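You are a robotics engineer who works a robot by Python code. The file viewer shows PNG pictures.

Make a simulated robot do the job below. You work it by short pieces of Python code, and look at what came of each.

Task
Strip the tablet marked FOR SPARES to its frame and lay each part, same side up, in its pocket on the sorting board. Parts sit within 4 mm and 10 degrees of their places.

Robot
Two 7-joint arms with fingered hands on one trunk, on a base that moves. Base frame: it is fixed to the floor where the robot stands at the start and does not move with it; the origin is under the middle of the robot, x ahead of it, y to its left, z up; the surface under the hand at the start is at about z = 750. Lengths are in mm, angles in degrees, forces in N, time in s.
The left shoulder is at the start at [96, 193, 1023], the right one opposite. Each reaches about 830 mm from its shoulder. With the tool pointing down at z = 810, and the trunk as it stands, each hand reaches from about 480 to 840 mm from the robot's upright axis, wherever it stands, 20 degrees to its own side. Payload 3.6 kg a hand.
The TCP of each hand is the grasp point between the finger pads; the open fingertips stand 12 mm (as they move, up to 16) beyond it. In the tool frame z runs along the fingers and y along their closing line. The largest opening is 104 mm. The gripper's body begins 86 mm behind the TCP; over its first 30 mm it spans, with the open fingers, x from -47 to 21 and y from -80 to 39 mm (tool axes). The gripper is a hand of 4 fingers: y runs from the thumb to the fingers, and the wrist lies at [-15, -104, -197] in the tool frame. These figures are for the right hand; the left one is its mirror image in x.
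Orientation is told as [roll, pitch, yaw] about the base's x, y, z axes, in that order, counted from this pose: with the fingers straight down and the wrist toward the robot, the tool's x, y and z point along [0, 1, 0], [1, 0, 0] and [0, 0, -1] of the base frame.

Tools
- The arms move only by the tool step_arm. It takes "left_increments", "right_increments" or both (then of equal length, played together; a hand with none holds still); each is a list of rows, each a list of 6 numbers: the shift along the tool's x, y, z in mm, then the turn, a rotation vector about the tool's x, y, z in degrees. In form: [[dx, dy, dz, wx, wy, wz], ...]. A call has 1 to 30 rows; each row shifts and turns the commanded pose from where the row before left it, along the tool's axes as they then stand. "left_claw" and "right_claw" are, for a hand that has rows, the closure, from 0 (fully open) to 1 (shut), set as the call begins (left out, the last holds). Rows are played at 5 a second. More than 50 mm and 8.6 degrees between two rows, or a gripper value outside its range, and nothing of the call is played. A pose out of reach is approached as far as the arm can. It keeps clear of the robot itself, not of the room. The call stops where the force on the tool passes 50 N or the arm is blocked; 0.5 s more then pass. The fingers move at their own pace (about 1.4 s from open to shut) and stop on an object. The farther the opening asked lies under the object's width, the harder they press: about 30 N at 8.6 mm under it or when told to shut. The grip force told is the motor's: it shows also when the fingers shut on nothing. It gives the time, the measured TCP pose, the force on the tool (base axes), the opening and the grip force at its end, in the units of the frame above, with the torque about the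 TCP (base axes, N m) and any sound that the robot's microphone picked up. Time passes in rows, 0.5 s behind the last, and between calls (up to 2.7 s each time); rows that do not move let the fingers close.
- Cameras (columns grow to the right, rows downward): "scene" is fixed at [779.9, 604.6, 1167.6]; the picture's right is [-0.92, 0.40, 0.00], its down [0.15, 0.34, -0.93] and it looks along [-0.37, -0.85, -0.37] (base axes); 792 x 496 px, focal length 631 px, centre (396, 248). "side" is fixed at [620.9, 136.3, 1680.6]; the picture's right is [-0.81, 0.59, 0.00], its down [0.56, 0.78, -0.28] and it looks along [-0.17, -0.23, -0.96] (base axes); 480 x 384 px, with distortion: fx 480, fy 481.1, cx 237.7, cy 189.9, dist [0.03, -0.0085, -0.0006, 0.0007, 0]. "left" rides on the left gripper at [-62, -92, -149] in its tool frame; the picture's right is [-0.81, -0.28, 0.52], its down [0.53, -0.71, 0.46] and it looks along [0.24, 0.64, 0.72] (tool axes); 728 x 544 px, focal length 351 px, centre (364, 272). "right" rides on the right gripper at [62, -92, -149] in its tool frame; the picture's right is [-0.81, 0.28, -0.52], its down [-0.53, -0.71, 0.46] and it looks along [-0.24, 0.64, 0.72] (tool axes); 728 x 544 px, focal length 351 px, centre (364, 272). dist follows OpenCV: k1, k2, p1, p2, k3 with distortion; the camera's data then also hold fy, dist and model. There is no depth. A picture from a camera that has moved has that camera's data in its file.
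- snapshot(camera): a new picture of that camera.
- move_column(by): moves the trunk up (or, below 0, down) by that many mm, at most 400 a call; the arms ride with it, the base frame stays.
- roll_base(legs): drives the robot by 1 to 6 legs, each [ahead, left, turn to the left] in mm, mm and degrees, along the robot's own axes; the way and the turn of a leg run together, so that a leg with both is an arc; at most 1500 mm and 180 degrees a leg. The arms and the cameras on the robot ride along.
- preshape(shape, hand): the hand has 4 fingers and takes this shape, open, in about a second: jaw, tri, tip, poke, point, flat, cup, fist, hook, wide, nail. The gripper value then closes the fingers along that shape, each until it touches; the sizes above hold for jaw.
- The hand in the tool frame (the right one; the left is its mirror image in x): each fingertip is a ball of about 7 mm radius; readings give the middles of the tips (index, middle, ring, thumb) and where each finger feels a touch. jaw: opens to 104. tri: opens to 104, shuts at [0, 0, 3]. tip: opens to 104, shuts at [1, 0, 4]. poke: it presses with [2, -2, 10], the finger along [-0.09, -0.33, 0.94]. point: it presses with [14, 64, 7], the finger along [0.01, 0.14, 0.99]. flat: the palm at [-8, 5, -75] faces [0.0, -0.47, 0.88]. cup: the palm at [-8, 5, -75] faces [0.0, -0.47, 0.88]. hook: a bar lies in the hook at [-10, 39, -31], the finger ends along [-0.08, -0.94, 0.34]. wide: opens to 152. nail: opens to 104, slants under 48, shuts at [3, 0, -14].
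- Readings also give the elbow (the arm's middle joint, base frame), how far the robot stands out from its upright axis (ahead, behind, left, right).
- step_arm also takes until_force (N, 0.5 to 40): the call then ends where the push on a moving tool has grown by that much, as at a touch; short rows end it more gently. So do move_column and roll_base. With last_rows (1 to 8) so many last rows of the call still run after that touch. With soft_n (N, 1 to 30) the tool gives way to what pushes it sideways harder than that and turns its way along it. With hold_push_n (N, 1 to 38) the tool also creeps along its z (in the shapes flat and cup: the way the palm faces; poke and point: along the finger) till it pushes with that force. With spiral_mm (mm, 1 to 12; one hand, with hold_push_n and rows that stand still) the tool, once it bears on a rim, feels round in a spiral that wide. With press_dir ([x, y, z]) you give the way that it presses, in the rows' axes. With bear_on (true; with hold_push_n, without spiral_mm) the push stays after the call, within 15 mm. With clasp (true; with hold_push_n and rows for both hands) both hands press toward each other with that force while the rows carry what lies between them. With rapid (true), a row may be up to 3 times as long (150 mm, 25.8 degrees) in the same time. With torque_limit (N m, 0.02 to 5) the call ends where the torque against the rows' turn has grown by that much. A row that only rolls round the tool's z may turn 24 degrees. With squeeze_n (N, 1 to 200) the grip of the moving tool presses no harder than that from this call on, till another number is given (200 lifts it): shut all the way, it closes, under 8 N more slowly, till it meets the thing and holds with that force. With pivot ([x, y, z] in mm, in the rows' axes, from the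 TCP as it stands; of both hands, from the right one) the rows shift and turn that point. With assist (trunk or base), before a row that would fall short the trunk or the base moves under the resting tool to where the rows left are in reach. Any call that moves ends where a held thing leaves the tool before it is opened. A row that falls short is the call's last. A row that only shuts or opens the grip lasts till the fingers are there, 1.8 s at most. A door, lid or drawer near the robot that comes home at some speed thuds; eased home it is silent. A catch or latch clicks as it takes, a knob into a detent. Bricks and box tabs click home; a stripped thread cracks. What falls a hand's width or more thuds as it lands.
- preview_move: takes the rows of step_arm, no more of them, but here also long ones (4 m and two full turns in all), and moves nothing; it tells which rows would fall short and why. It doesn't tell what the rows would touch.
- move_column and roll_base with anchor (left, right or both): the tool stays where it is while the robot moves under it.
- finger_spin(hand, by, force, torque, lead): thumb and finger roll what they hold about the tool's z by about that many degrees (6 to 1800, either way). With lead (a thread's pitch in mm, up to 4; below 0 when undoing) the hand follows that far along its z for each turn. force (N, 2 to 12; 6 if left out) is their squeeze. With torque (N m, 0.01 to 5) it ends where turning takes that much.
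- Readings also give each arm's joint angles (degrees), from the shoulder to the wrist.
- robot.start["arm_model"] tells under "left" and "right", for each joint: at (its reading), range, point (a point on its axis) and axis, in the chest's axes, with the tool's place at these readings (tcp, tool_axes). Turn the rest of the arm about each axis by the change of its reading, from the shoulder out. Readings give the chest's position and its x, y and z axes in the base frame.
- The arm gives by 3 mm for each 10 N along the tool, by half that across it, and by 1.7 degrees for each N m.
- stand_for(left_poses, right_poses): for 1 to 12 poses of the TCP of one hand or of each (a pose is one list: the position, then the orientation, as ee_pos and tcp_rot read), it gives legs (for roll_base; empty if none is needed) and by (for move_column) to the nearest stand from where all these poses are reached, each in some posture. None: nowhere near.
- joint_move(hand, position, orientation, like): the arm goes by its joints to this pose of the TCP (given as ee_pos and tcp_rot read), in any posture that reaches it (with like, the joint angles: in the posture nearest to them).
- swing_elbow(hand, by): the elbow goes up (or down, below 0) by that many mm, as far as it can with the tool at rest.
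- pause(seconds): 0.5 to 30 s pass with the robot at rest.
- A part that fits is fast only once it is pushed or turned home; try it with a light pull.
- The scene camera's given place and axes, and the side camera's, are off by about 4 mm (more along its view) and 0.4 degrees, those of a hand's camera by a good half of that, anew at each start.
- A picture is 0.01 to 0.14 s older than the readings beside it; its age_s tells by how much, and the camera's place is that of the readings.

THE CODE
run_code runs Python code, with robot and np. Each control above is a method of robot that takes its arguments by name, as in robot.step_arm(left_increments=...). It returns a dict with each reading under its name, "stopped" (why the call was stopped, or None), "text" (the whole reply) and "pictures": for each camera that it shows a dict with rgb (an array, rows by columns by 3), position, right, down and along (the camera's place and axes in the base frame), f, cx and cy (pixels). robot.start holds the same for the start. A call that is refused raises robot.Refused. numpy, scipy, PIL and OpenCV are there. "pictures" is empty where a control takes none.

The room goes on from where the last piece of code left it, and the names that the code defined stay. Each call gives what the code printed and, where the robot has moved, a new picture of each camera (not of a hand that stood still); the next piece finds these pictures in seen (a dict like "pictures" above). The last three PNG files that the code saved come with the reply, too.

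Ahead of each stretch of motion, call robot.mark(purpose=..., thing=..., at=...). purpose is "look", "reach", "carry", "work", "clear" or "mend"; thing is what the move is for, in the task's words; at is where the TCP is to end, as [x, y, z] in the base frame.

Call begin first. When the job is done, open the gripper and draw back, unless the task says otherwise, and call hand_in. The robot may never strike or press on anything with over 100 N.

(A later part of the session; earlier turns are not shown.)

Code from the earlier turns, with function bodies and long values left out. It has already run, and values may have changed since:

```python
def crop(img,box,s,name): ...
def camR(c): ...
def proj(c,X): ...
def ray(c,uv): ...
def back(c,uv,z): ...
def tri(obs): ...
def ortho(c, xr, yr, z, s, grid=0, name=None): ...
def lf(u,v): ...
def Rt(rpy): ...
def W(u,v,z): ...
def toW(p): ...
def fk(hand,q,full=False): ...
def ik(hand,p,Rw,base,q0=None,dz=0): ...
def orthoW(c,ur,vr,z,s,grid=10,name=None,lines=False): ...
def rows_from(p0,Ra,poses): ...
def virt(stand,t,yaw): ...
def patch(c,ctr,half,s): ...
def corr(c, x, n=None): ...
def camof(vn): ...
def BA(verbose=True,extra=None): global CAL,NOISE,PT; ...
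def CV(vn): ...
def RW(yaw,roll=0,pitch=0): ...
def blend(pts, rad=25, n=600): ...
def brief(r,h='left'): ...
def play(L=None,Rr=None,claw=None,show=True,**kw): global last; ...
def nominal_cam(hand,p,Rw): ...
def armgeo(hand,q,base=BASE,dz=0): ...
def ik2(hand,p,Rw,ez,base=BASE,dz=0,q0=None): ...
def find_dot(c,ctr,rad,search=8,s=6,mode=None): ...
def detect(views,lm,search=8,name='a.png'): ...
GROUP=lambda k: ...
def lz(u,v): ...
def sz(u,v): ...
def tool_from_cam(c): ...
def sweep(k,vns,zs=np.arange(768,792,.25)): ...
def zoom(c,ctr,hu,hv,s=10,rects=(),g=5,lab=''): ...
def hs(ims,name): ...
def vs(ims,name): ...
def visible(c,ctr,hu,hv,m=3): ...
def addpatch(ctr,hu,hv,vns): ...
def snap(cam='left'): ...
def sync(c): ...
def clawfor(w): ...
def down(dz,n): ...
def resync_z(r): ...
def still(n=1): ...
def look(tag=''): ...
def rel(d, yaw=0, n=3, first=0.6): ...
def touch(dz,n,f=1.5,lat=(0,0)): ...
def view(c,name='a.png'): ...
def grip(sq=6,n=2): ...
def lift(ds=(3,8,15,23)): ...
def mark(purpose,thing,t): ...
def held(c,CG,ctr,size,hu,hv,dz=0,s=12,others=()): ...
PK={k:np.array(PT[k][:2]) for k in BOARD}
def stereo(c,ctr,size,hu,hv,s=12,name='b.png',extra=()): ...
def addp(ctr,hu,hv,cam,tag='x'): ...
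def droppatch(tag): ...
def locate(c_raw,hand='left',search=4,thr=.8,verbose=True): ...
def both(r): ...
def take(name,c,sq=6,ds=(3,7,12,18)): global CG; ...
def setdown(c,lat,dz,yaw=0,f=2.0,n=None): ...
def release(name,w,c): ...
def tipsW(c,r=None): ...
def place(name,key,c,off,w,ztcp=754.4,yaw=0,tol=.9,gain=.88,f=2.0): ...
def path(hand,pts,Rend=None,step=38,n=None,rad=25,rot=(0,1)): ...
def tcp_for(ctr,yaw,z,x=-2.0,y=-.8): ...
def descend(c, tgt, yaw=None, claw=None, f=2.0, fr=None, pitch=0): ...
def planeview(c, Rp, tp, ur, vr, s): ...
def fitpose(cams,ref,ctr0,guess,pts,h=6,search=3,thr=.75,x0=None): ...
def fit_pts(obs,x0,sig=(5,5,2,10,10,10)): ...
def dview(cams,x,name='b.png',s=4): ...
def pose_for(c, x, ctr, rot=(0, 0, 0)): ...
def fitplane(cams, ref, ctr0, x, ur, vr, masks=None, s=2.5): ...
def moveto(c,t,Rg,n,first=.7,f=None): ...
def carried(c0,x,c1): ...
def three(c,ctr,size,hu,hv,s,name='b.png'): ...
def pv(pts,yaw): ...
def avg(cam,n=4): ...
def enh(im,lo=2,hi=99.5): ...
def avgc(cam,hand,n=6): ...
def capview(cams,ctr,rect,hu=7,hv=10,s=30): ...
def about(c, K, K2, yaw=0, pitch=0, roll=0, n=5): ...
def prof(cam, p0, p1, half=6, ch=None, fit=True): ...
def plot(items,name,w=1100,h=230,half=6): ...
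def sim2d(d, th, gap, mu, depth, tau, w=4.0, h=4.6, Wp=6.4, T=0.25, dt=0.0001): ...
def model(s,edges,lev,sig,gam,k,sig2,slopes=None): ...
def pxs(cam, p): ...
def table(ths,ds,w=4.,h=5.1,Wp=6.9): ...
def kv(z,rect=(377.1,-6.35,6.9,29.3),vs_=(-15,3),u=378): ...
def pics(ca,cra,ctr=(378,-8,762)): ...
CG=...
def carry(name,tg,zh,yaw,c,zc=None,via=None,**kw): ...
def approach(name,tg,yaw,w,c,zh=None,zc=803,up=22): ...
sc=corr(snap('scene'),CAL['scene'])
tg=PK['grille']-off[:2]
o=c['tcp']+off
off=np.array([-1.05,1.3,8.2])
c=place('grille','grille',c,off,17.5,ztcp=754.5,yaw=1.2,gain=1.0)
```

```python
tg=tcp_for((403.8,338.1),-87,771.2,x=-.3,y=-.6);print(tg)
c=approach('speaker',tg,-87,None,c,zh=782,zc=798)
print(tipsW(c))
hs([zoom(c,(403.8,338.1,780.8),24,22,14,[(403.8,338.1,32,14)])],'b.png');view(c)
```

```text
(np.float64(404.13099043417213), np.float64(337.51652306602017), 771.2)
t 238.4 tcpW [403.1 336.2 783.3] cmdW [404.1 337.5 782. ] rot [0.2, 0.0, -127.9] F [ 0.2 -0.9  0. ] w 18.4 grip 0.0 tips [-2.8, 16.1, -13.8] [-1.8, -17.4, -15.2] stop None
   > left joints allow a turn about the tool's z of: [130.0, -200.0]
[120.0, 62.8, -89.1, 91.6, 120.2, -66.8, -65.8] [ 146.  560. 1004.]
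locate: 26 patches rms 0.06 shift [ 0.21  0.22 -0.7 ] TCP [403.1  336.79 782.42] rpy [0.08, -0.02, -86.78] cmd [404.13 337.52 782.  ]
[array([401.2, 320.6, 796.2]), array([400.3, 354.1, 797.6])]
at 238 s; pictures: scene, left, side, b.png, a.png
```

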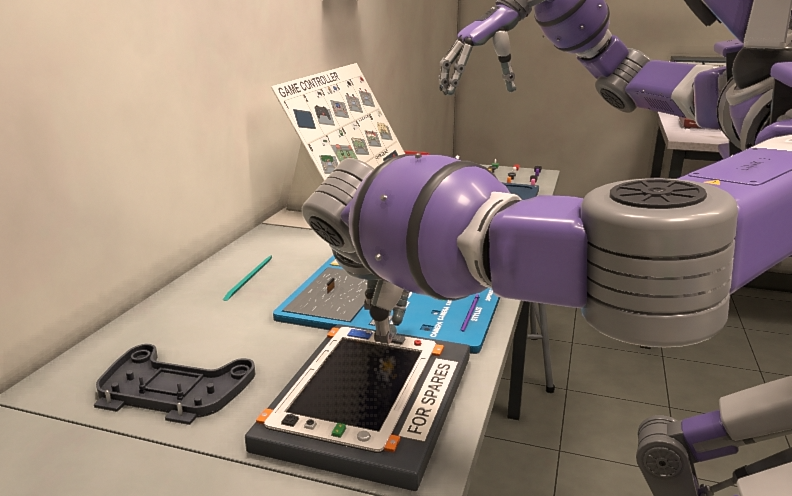

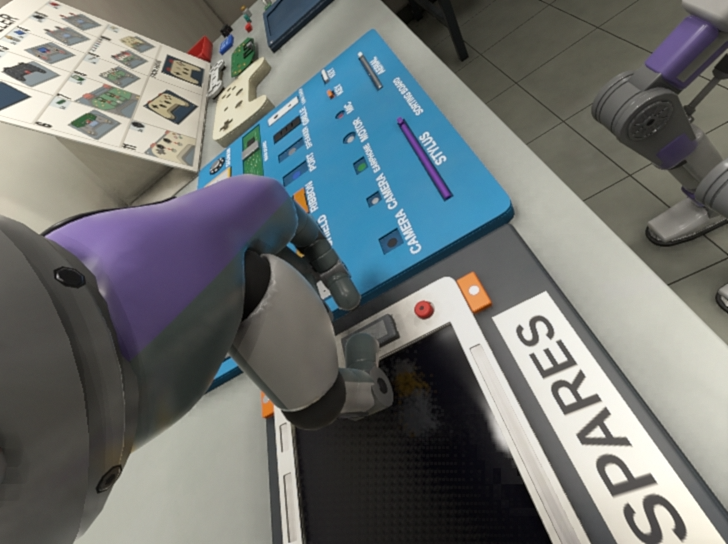

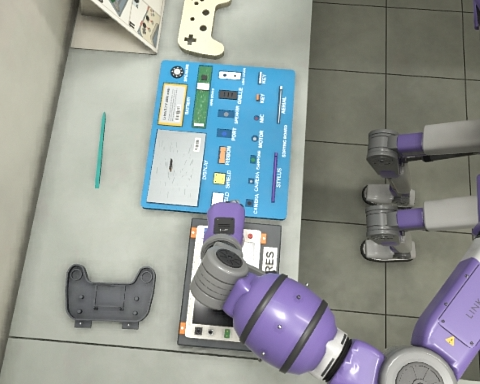

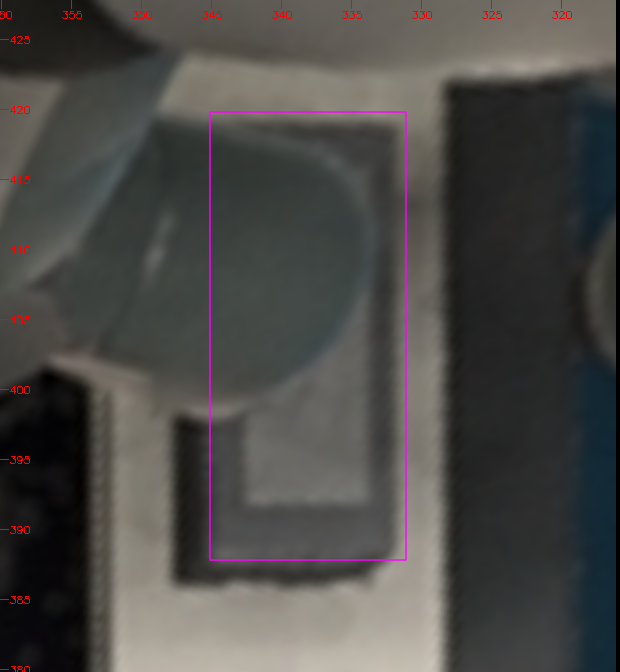

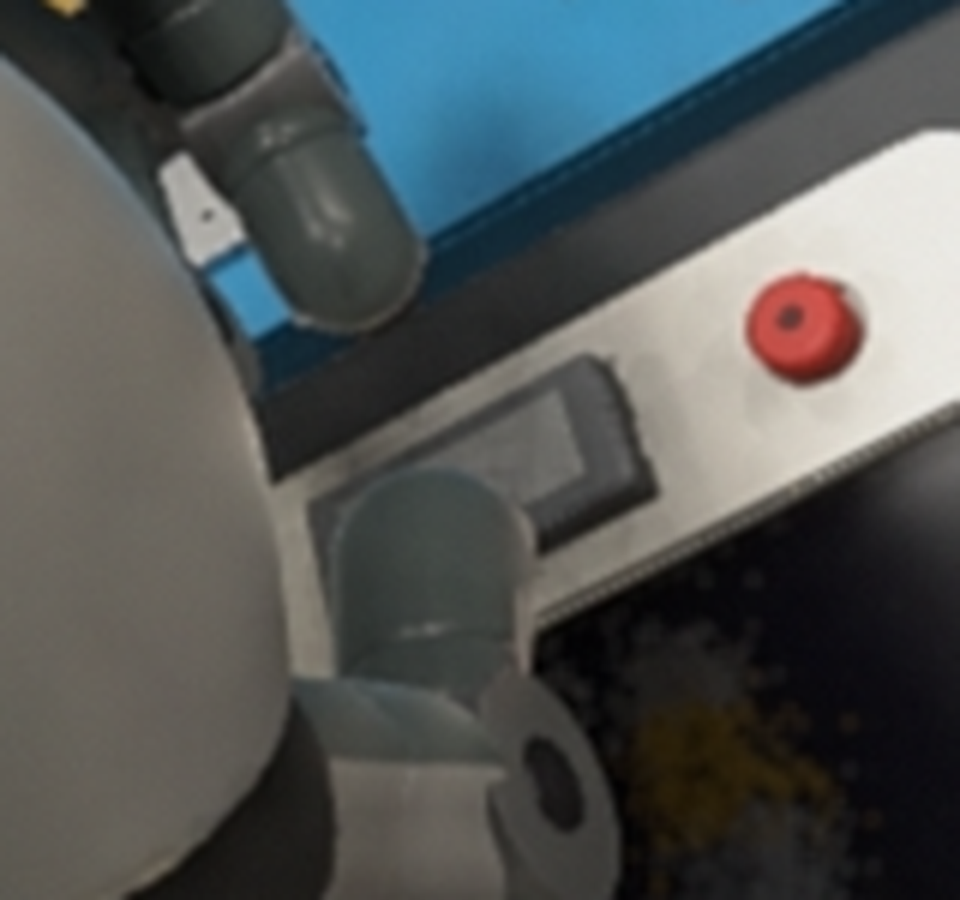

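```python
tg=(404.1,337.6,770.5)
r=descend(c,tg,-87)
c=look('down');e=c['tcp']-tg;print(e.round(2))
if abs(e[0])<1.2 and abs(e[1])<1.5 and -.9<e[2]<.8:
    c=take('speaker',c,sq=6.5,ds=(3,8,14,20))
    o=np.array([403.7,338.1,780.2])+c['tcp']-CG['tcp'];print(o)
    sc=corr(snap('scene'),CAL['scene'])
    hs([zoom(c,o,24,22,14,[(o[0],o[1],32,13.6)]),zoom(sc,o,24,22,14,[(o[0],o[1],32,13.6)])],'b.png')
view(c)
```

```text
t 240.0 tcpW [404.1 337.  770. ] cmdW [404.8 338.1 770.3] rot [0.0, 0.0, -128.0] F [ 0.   0.1 -0.7] w 18.4 grip 0.0 tips [-2.8, 16.1, -13.8] [-1.8, -17.4, -15.2] stop None
   > left joints allow a turn about the tool's z of: [130.0, -200.0]
locate: 22 patches rms 0.06 shift [0.49 0.38 1.11] TCP [404.4  337.18 770.27] rpy [-0.13, -0.06, -87.04] cmd [404.82 338.11 770.33]
[ 0.3  -0.42 -0.23]
t 241.5 tcpW [404.  337.  770.5] cmdW [404.8 338.1 770.3] rot [0.0, 0.0, -128.0] F [0.2 0.3 1.9] w 9.0 grip 6.0 tips [-3.2, 11.4, -13.0] [-3.8, -14.0, -15.4] stop None
   > left_mean force: [0.08, -0.19, 0.54]
   > left_touch: [[0.2, 6.4, -7.6], -, -, [0.4, -7.9, -8.1]]
   > left joints allow a turn about the tool's z of: [130.0, -200.0]
locate: 23 patches rms 0.08 shift [ 0.25 -0.39  0.31] TCP [404.29 337.21 770.91] rpy [-0.06, -0.04, -87.06] cmd [404.82 338.11 770.33]
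t 242.8 tcpW [403.7 336.9 790.9] cmdW [404.8 338.1 790.3] rot [0.0, 0.0, -128.1] F [-0.4 -0.2  0.3] w 8.9 grip 6.9 tips [-3.2, 11.4, -13.0] [-3.8, -14.0, -15.4] stop None
   > left_touch: [[1.7, 5.1, -7.2], -, -, [-0.4, -8.9, -7.9]]
   > left joints allow a turn about the tool's z of: [130.0, -200.0]
locate: 29 patches rms 0.07 shift [ 0.57 -0.56  0.37] TCP [403.72 337.91 789.87] rpy [-0.08, 0.01, -87.08] cmd [404.82 338.11 790.33]
[403.12609818 338.79764904 799.15412331]
at 243 s; pictures: scene, left, side, b.png, a.png
```

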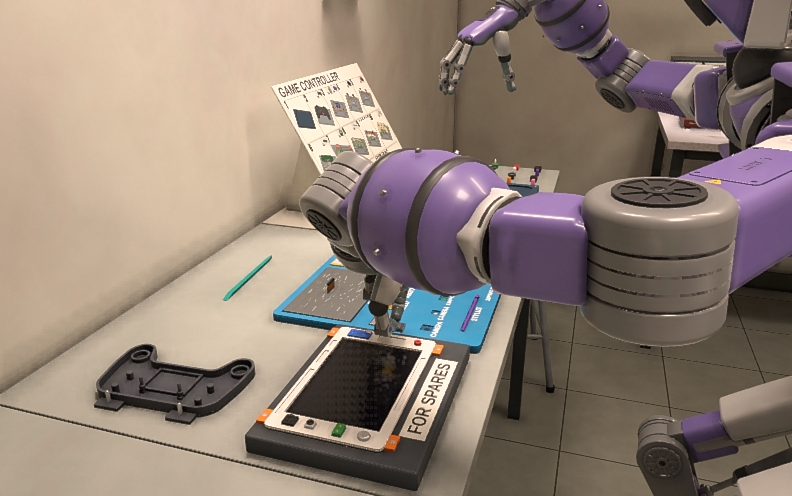

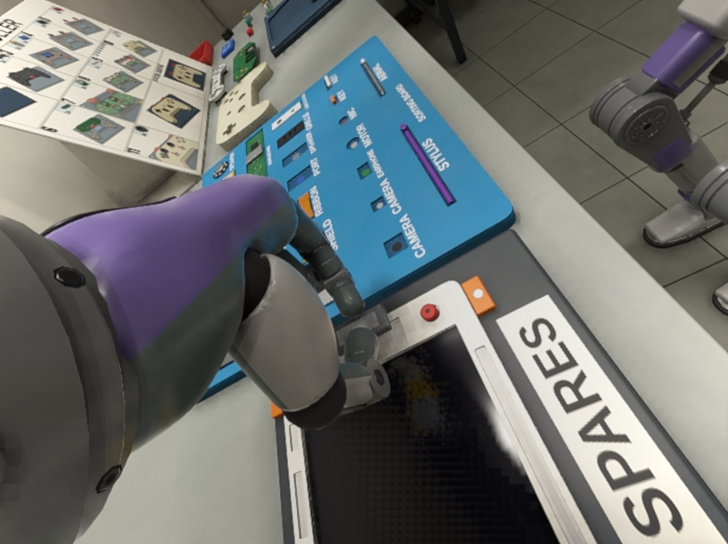

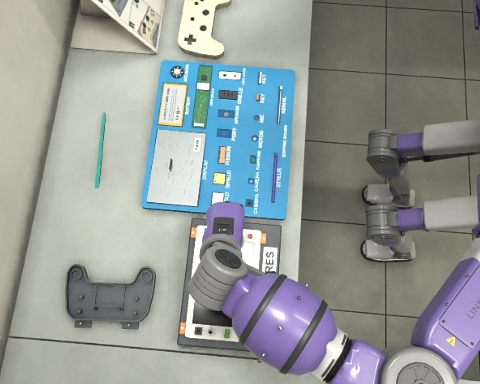

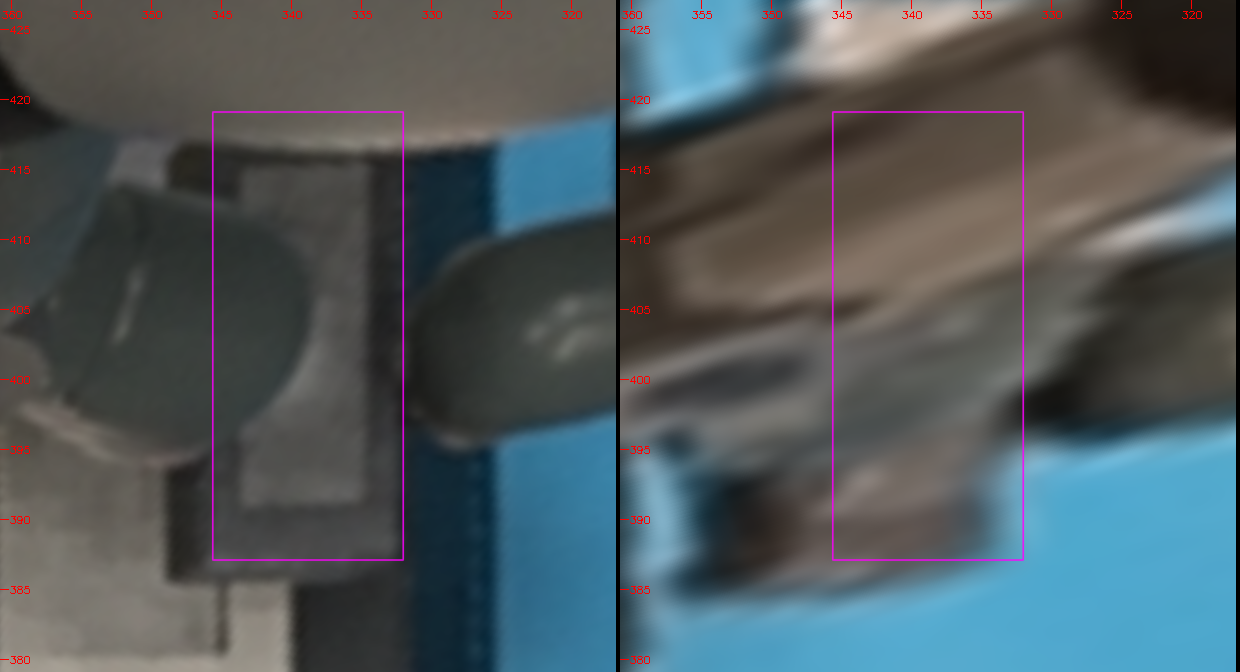

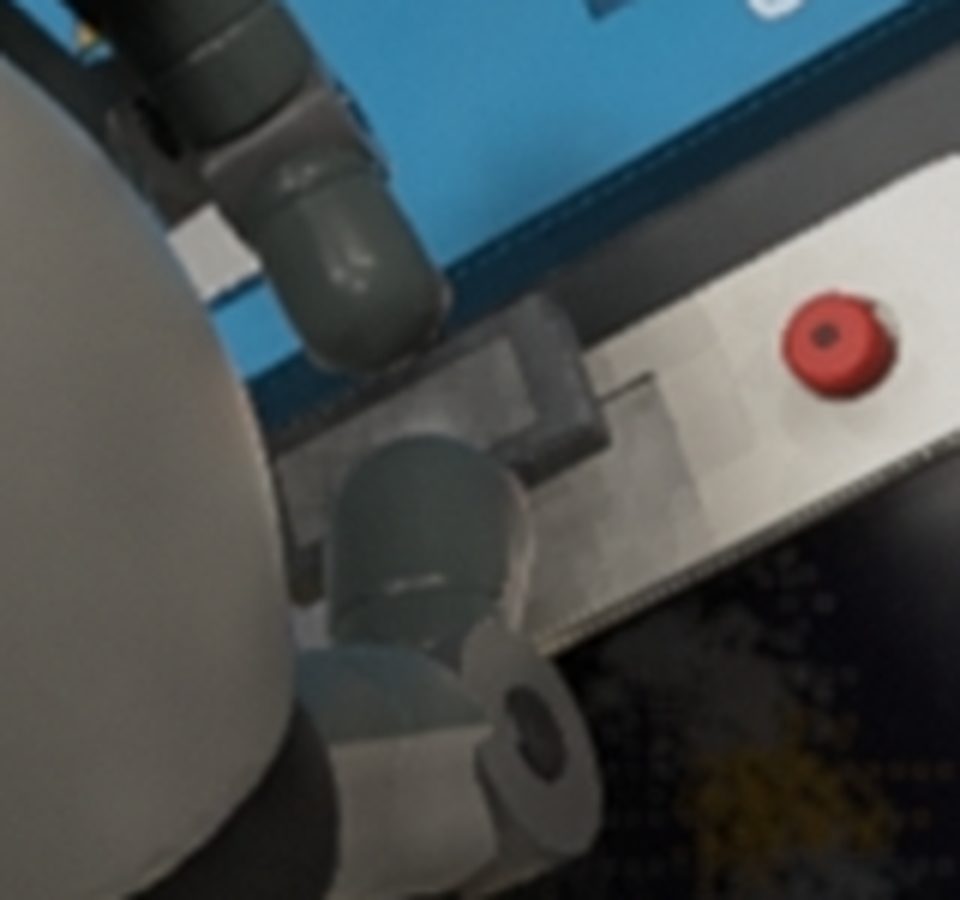

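```python
off=np.array([-.55,1.3,9.0]);tg=PK['spkbox']-off[:2]
c=carry('speaker',tg,760.5,-87,c,squeeze_n=5)
o=c['tcp']+off
cr=stereo(c,o,(32,13.6),24,20,14)
```

```text
t 245.8 tcpW [441.6  79.5 760.5] cmdW [441.4  80.3 760.5] rot [0.0, 0.0, -128.1] F [-0.4  0.9 -0.1] w 8.1 grip 5.4 tips [-3.2, 11.4, -13.0] [-3.8, -14.0, -15.4] stop None
   > left_touch: [[-0.2, 5.9, -7.9], -, -, [1.2, -7.9, -7.6]]
   > left joints allow a turn about the tool's z of: [70.0, -210.0]
locate: 18 patches rms 0.18 shift [-0.43  0.   -1.63] TCP [442.2   79.09 760.82] rpy [-0.06, -0.01, -87.11] cmd [441.43  80.25 760.5 ]
slopes L [ 0.47 -0.65] R [0.39 0.61] ctr [441.65  80.39 769.82]
at 246 s; pictures: scene, left, side, b.png
```

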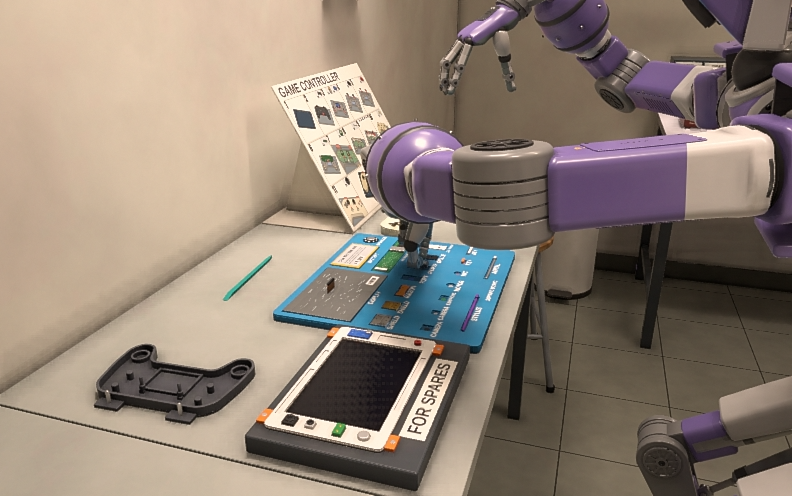

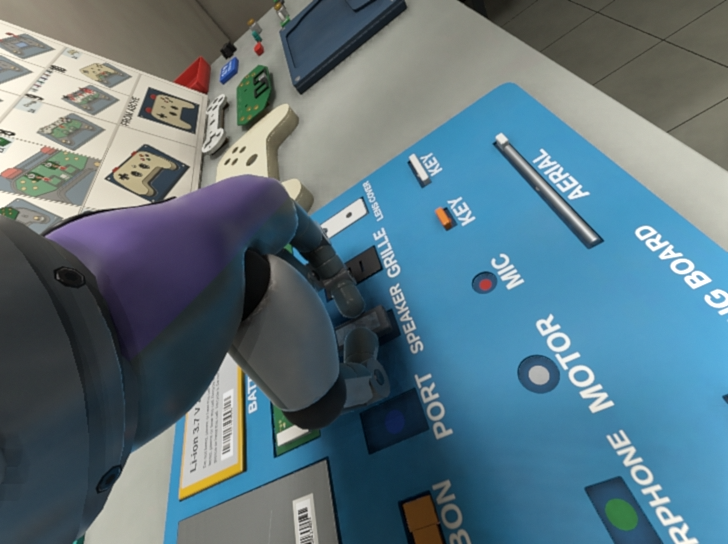

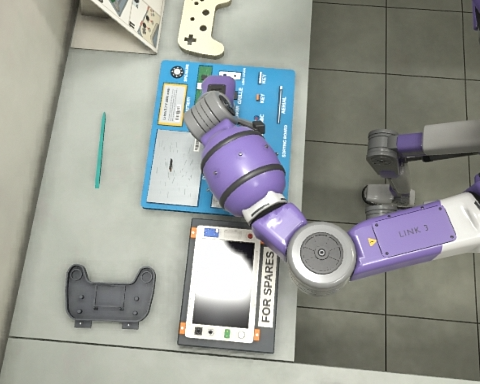

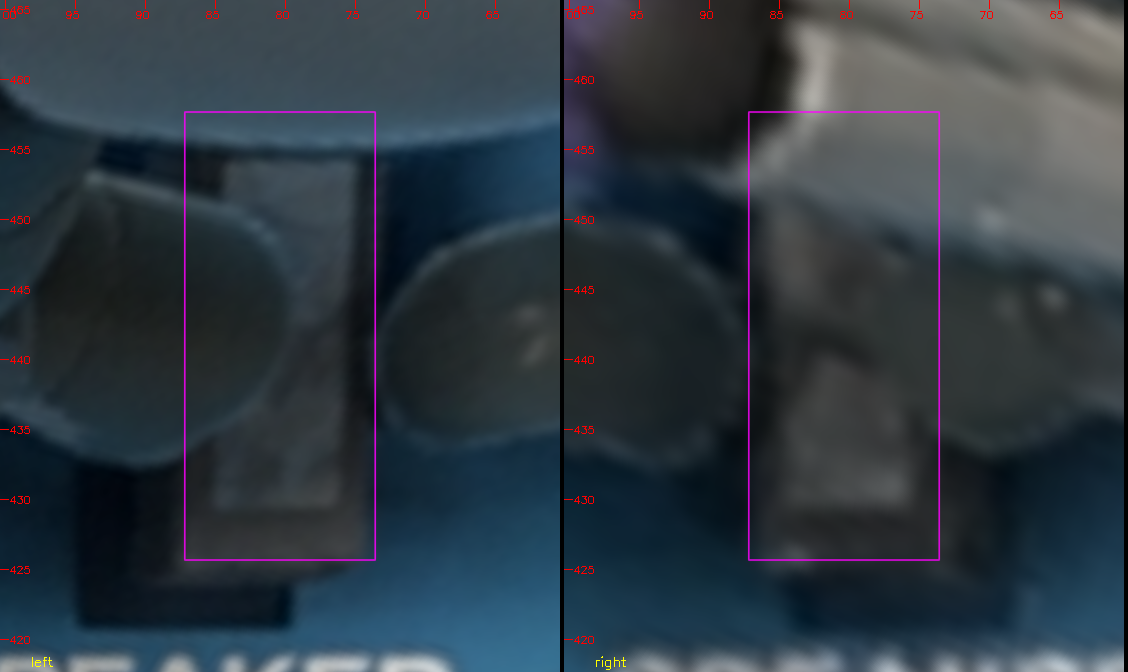

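```python
mark('carry','speaker',(*(PK['spkbox']-off[:2]),754.5))
c=place('speaker','spkbox',c,off,14.5,ztcp=754.4,gain=1.0)
cr=stereo(c,(*PK['spkbox'],763.2),(32,13.6),24,20,14)
```

```text
t 248.0 tcpW [440.   80.2 755.1] cmdW [440.7  81.4 753.7] rot [0.0, -0.1, -128.0] F [0.2 1.2 1.5] w 8.1 grip 5.3 tips [-3.2, 11.4, -13.0] [-3.8, -14.0, -15.4] stop None
   > left_touch: [[-1.8, 5.5, -8.2], -, -, [-0.1, -8.4, -7.4]]
   > left joints allow a turn about the tool's z of: [70.0, -210.0]
locate: 18 patches rms 0.18 shift [ 1.62  0.33 -1.67] TCP [440.88  80.51 754.82] rpy [-0.09, -0.05, -87.07] cmd [440.66  81.41 753.68]
err [-0.55  0.26]
t 249.1 tcpW [439.8  80.2 754.7] cmdW [440.7  81.4 753.7] rot [0.0, -0.1, -128.1] F [-0.1  0.2  1.4] w 13.0 grip 0.0 tips [-3.0, 12.1, -13.0] [-3.1, -15.1, -14.8] stop None
   > left_mean force: [0.31, -0.19, 1.43]
   > left_touch: [[-6.7, 11.0, -6.3], -, -, -]
   > left joints allow a turn about the tool's z of: [70.0, -210.0]
locate: 18 patches rms 0.18 shift [ 1.64  0.34 -1.69] TCP [440.6   80.57 754.4 ] rpy [-0.11, -0.06, -87.08] cmd [440.66  81.41 753.68]
slopes L [ 0.48 -0.65] R [0.38 0.6 ] ctr [440.88  81.55 763.2 ]
at 249 s; pictures: scene, left, side, b.png
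```

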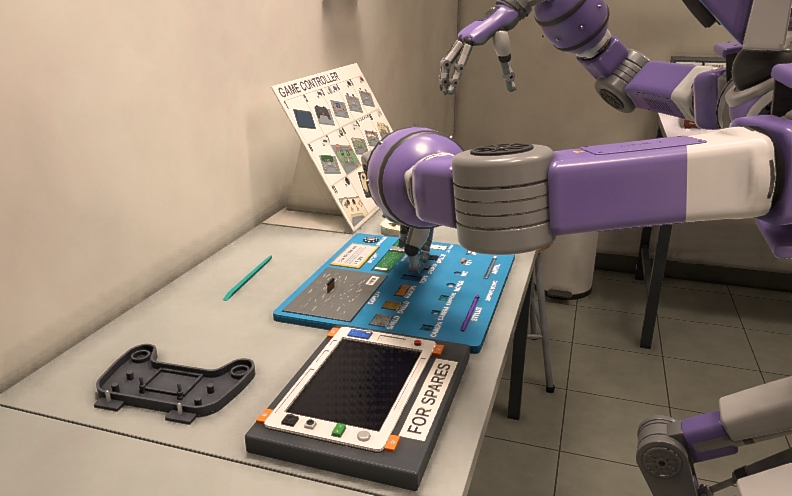

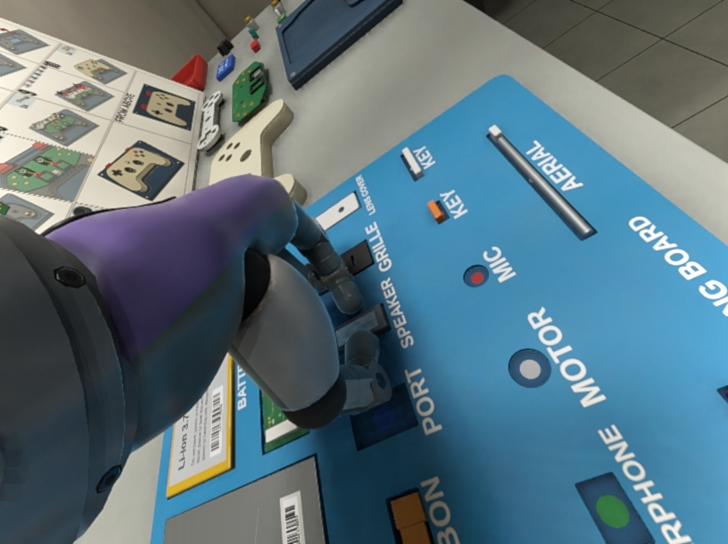

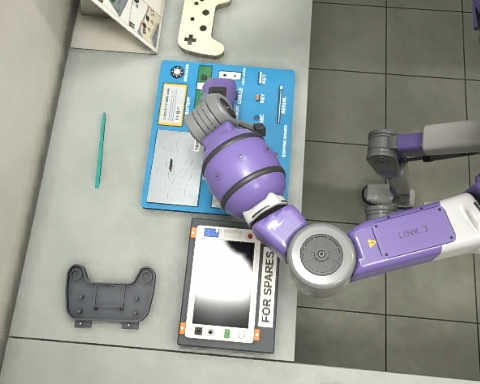

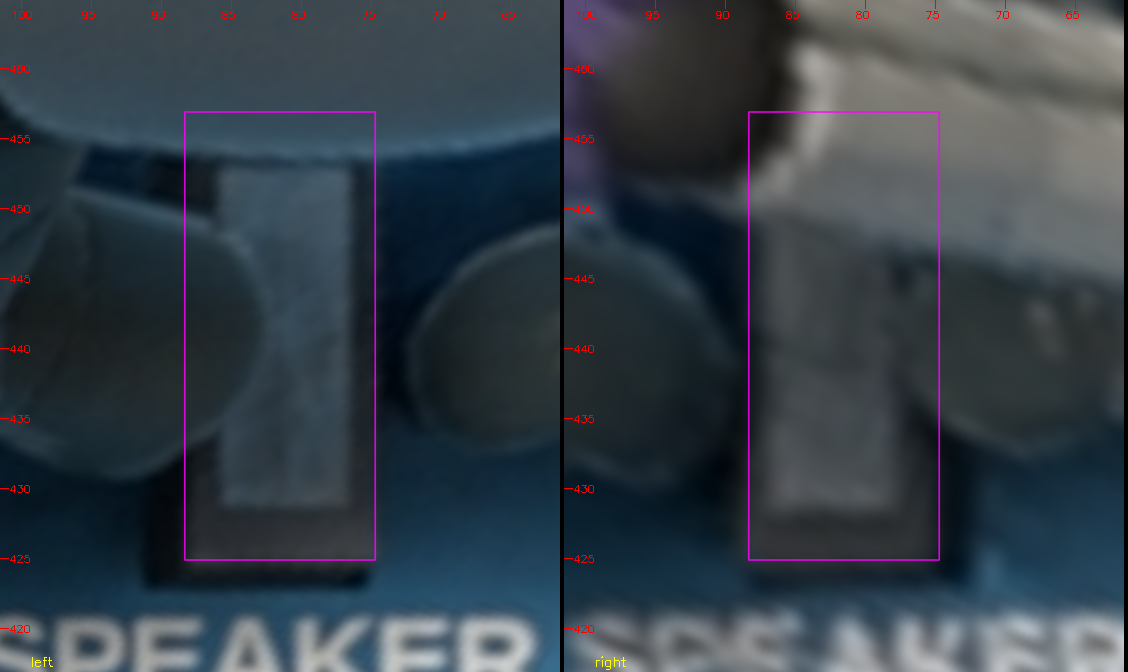

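```python
droppatch('port')
tg=(445.4,337.7,769.5)
c=approach('port',tg,-87,19.5,c,zh=780,zc=798)
print(tipsW(c))
hs([zoom(c,(444.6,338.3,777.6),22,22,14,[(444.6,338.4,28,16)])],'b.png');view(c)
```

```text
t 251.8 tcpW [445.9 337.8 780.5] cmdW [445.4 337.7 780. ] rot [0.0, -0.1, -128.1] F [-0.7 -0.2  0.2] w 19.8 grip 0.1 tips [-2.6, 16.6, -13.1] [-2.5, -17.9, -15.4] stop None
   > left joints allow a turn about the tool's z of: [110.0, -220.0]
[121.2, 55.3, -89.5, 78.7, 122.5, -70.4, -70.7] [ 181.  530. 1002.]
locate: 26 patches rms 0.06 shift [ 0.12  0.25 -1.5 ] TCP [445.85 337.85 779.65] rpy [-0.09, -0.09, -87.11] cmd [445.4 337.7 780. ]
[array([444.1, 321.2, 792.8]), array([442.5, 355.6, 795. ])]
at 252 s; pictures: scene, left, side, b.png, a.png
```

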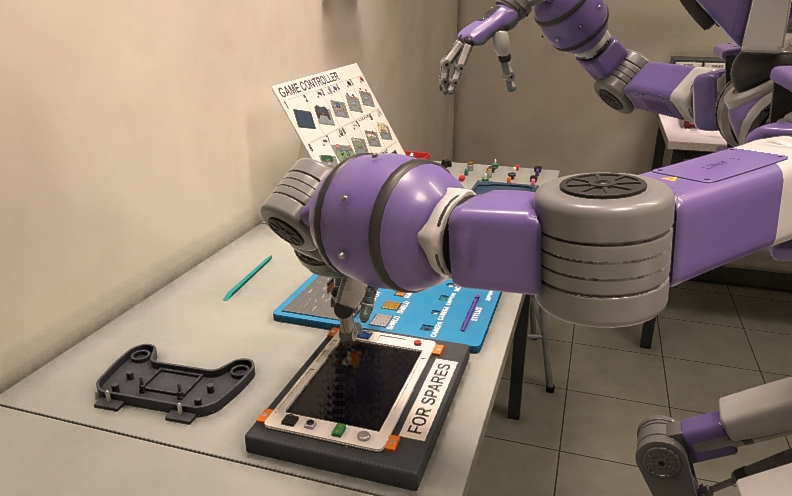

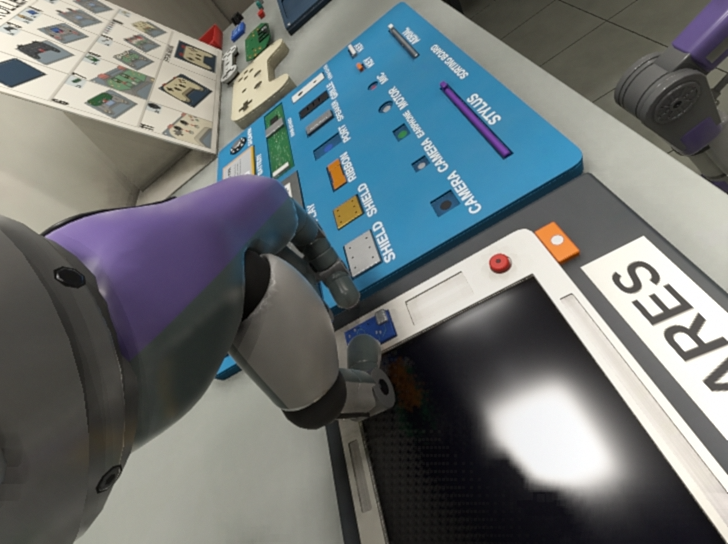

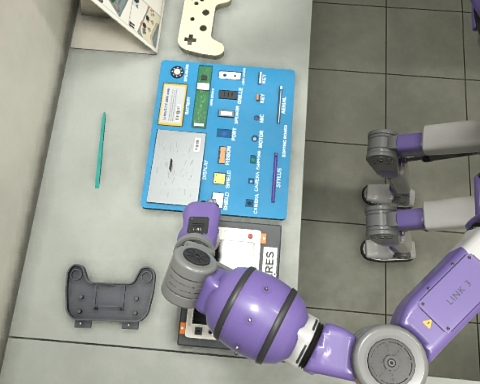

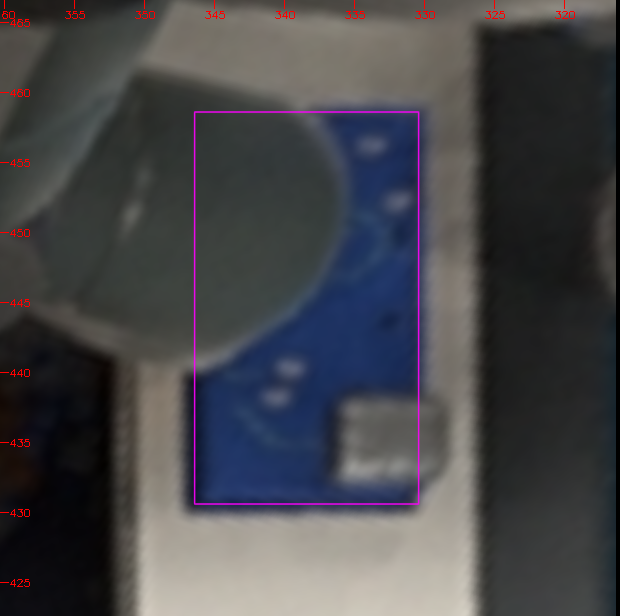

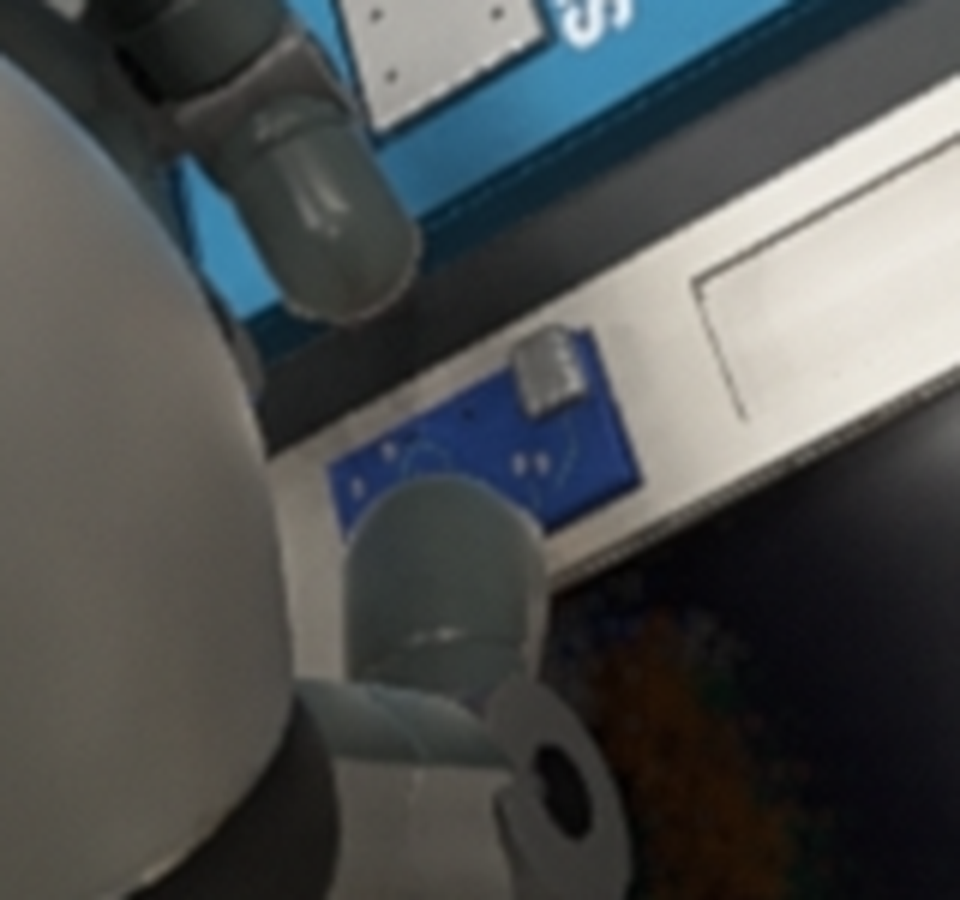

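```python
tg=(445.4,337.7,769.2)
r=descend(c,tg,-87,f=2.5)
c=look('down');e=c['tcp']-tg;print(e.round(2))
if -.6<e[0]<1.0 and abs(e[1])<1.2 and -.9<e[2]<.55:
    c=take('port',c,sq=6.5,ds=(3,8,14,20))
    o=np.array([444.7,338.0,778])+c['tcp']-CG['tcp'];print(o)
    sc=corr(snap('scene'),CAL['scene'])
    hs([zoom(c,o,22,22,14,[(o[0],o[1],28,15.6)]),zoom(sc,o,22,22,14,[(o[0],o[1],28,15.6)])],'b.png')
view(c)
```

```text
t 253.7 tcpW [444.8 338.  770.1] cmdW [445.1 337.6 769.3] rot [0.0, 0.0, -128.0] F [-0.1  0.9  0. ] w 19.8 grip 0.0 tips [-2.6, 16.6, -13.1] [-2.5, -17.9, -15.4] stop None
   > left joints allow a turn about the tool's z of: [110.0, -220.0]
locate: 24 patches rms 0.07 shift [ 0.85 -0.42 -0.61] TCP [444.54 338.46 769.64] rpy [-0.05, -0.06, -87.06] cmd [445.09 337.6  769.34]
[-0.86  0.76  0.44]
at 254 s; pictures: scene, left, side, a.png
```

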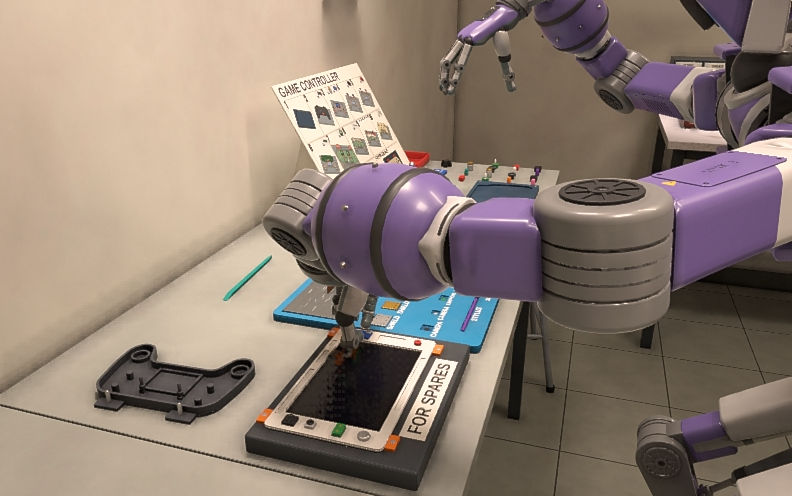

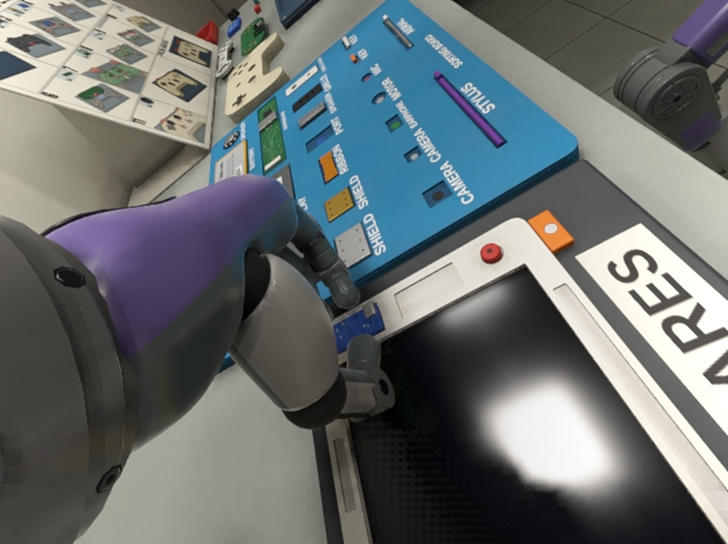

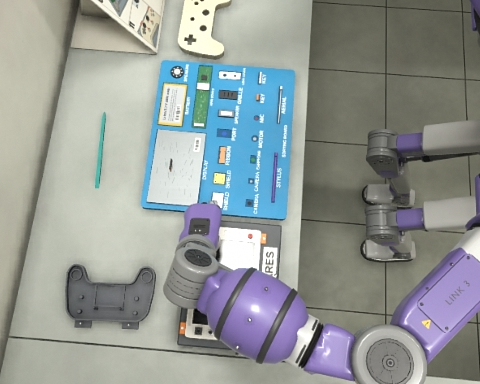

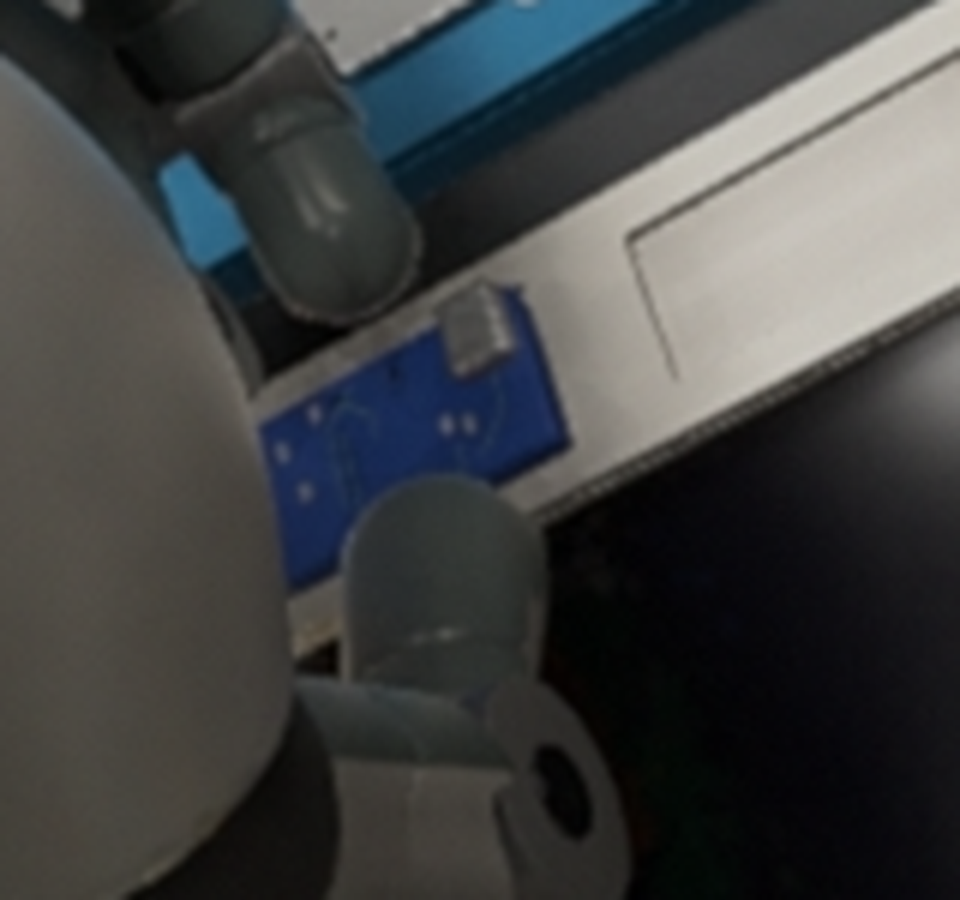

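```python
r=touch(.8,2,f=3,lat=(1.1,-.7))
c=look('touch')
c=take('port',c,sq=6.5,ds=(3,8,14,20))
o=np.array([444.7,338.0,778])+c['tcp']-CG['tcp'];print(o)
sc=corr(snap('scene'),CAL['scene'])
hs([zoom(c,o,22,22,14,[(o[0],o[1],28,15.6)]),zoom(sc,o,22,22,14,[(o[0],o[1],28,15.6)])],'b.png');view(c)
```

```text
t 254.4 tcpW [446.  337.3 769.6] cmdW [446.2 336.9 768.5] rot [0.0, -0.1, -128.0] F [-0.6  0.4  1.4] w 19.8 grip 0.0 tips [-2.6, 16.6, -13.1] [-2.5, -17.9, -15.4] stop None
   > left_touch: [-, -, -, [0.8, -11.1, -7.1]]
   > left joints allow a turn about the tool's z of: [110.0, -220.0]
locate: 24 patches rms 0.08 shift [ 1.82 -0.03 -0.55] TCP [446.38 337.36 769.16] rpy [-0.02, -0.08, -87.04] cmd [446.19 336.9  768.54]
t 256.1 tcpW [446.  336.1 769. ] cmdW [446.2 336.9 768.5] rot [0.0, 0.0, -128.0] F [ 1.9 -1.5  1.6] w 14.3 grip 6.8 tips [-2.8, 15.1, -12.6] [-3.5, -14.8, -15.3] stop stopped in row 2 (left hand): the held thing left the tool; the commanded pose is now the measured one
   > left_mean force: [-0.97, -1.15, 1.14]
   > left_touch: [[1.3, 9.4, -6.7], -, -, [0.0, -9.8, -8.4]]
   > left joints allow a turn about the tool's z of: [110.0, -220.0]
   > stopped in row 2 (left hand): the held thing left the tool; the commanded pose is now the measured one
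locate: 25 patches rms 0.07 shift [ 1.4   0.31 -1.07] TCP [446.54 335.78 769.02] rpy [-0.09, -0.05, -87.06] cmd [446.19 336.9  768.54]
t 257.6 tcpW [446.3 336.  788.8] cmdW [446.2 336.9 788.5] rot [0.0, 0.0, -128.0] F [ 0.  -0.6 -0.7] w 0.0 grip 2.0 tips [-3.8, 5.4, -13.1] [-3.2, -7.9, -14.7] stop None
   > left joints allow a turn about the tool's z of: [110.0, -220.0]
locate: 29 patches rms 0.06 shift [1.25 1.06 0.07] TCP [446.63 336.3  788.65] rpy [-0.06, -0.09, -87.04] cmd [446.19 336.9  788.54]
[444.79374776 338.52095978 797.63111932]
at 258 s; pictures: scene, left, side, b.png, a.png
```

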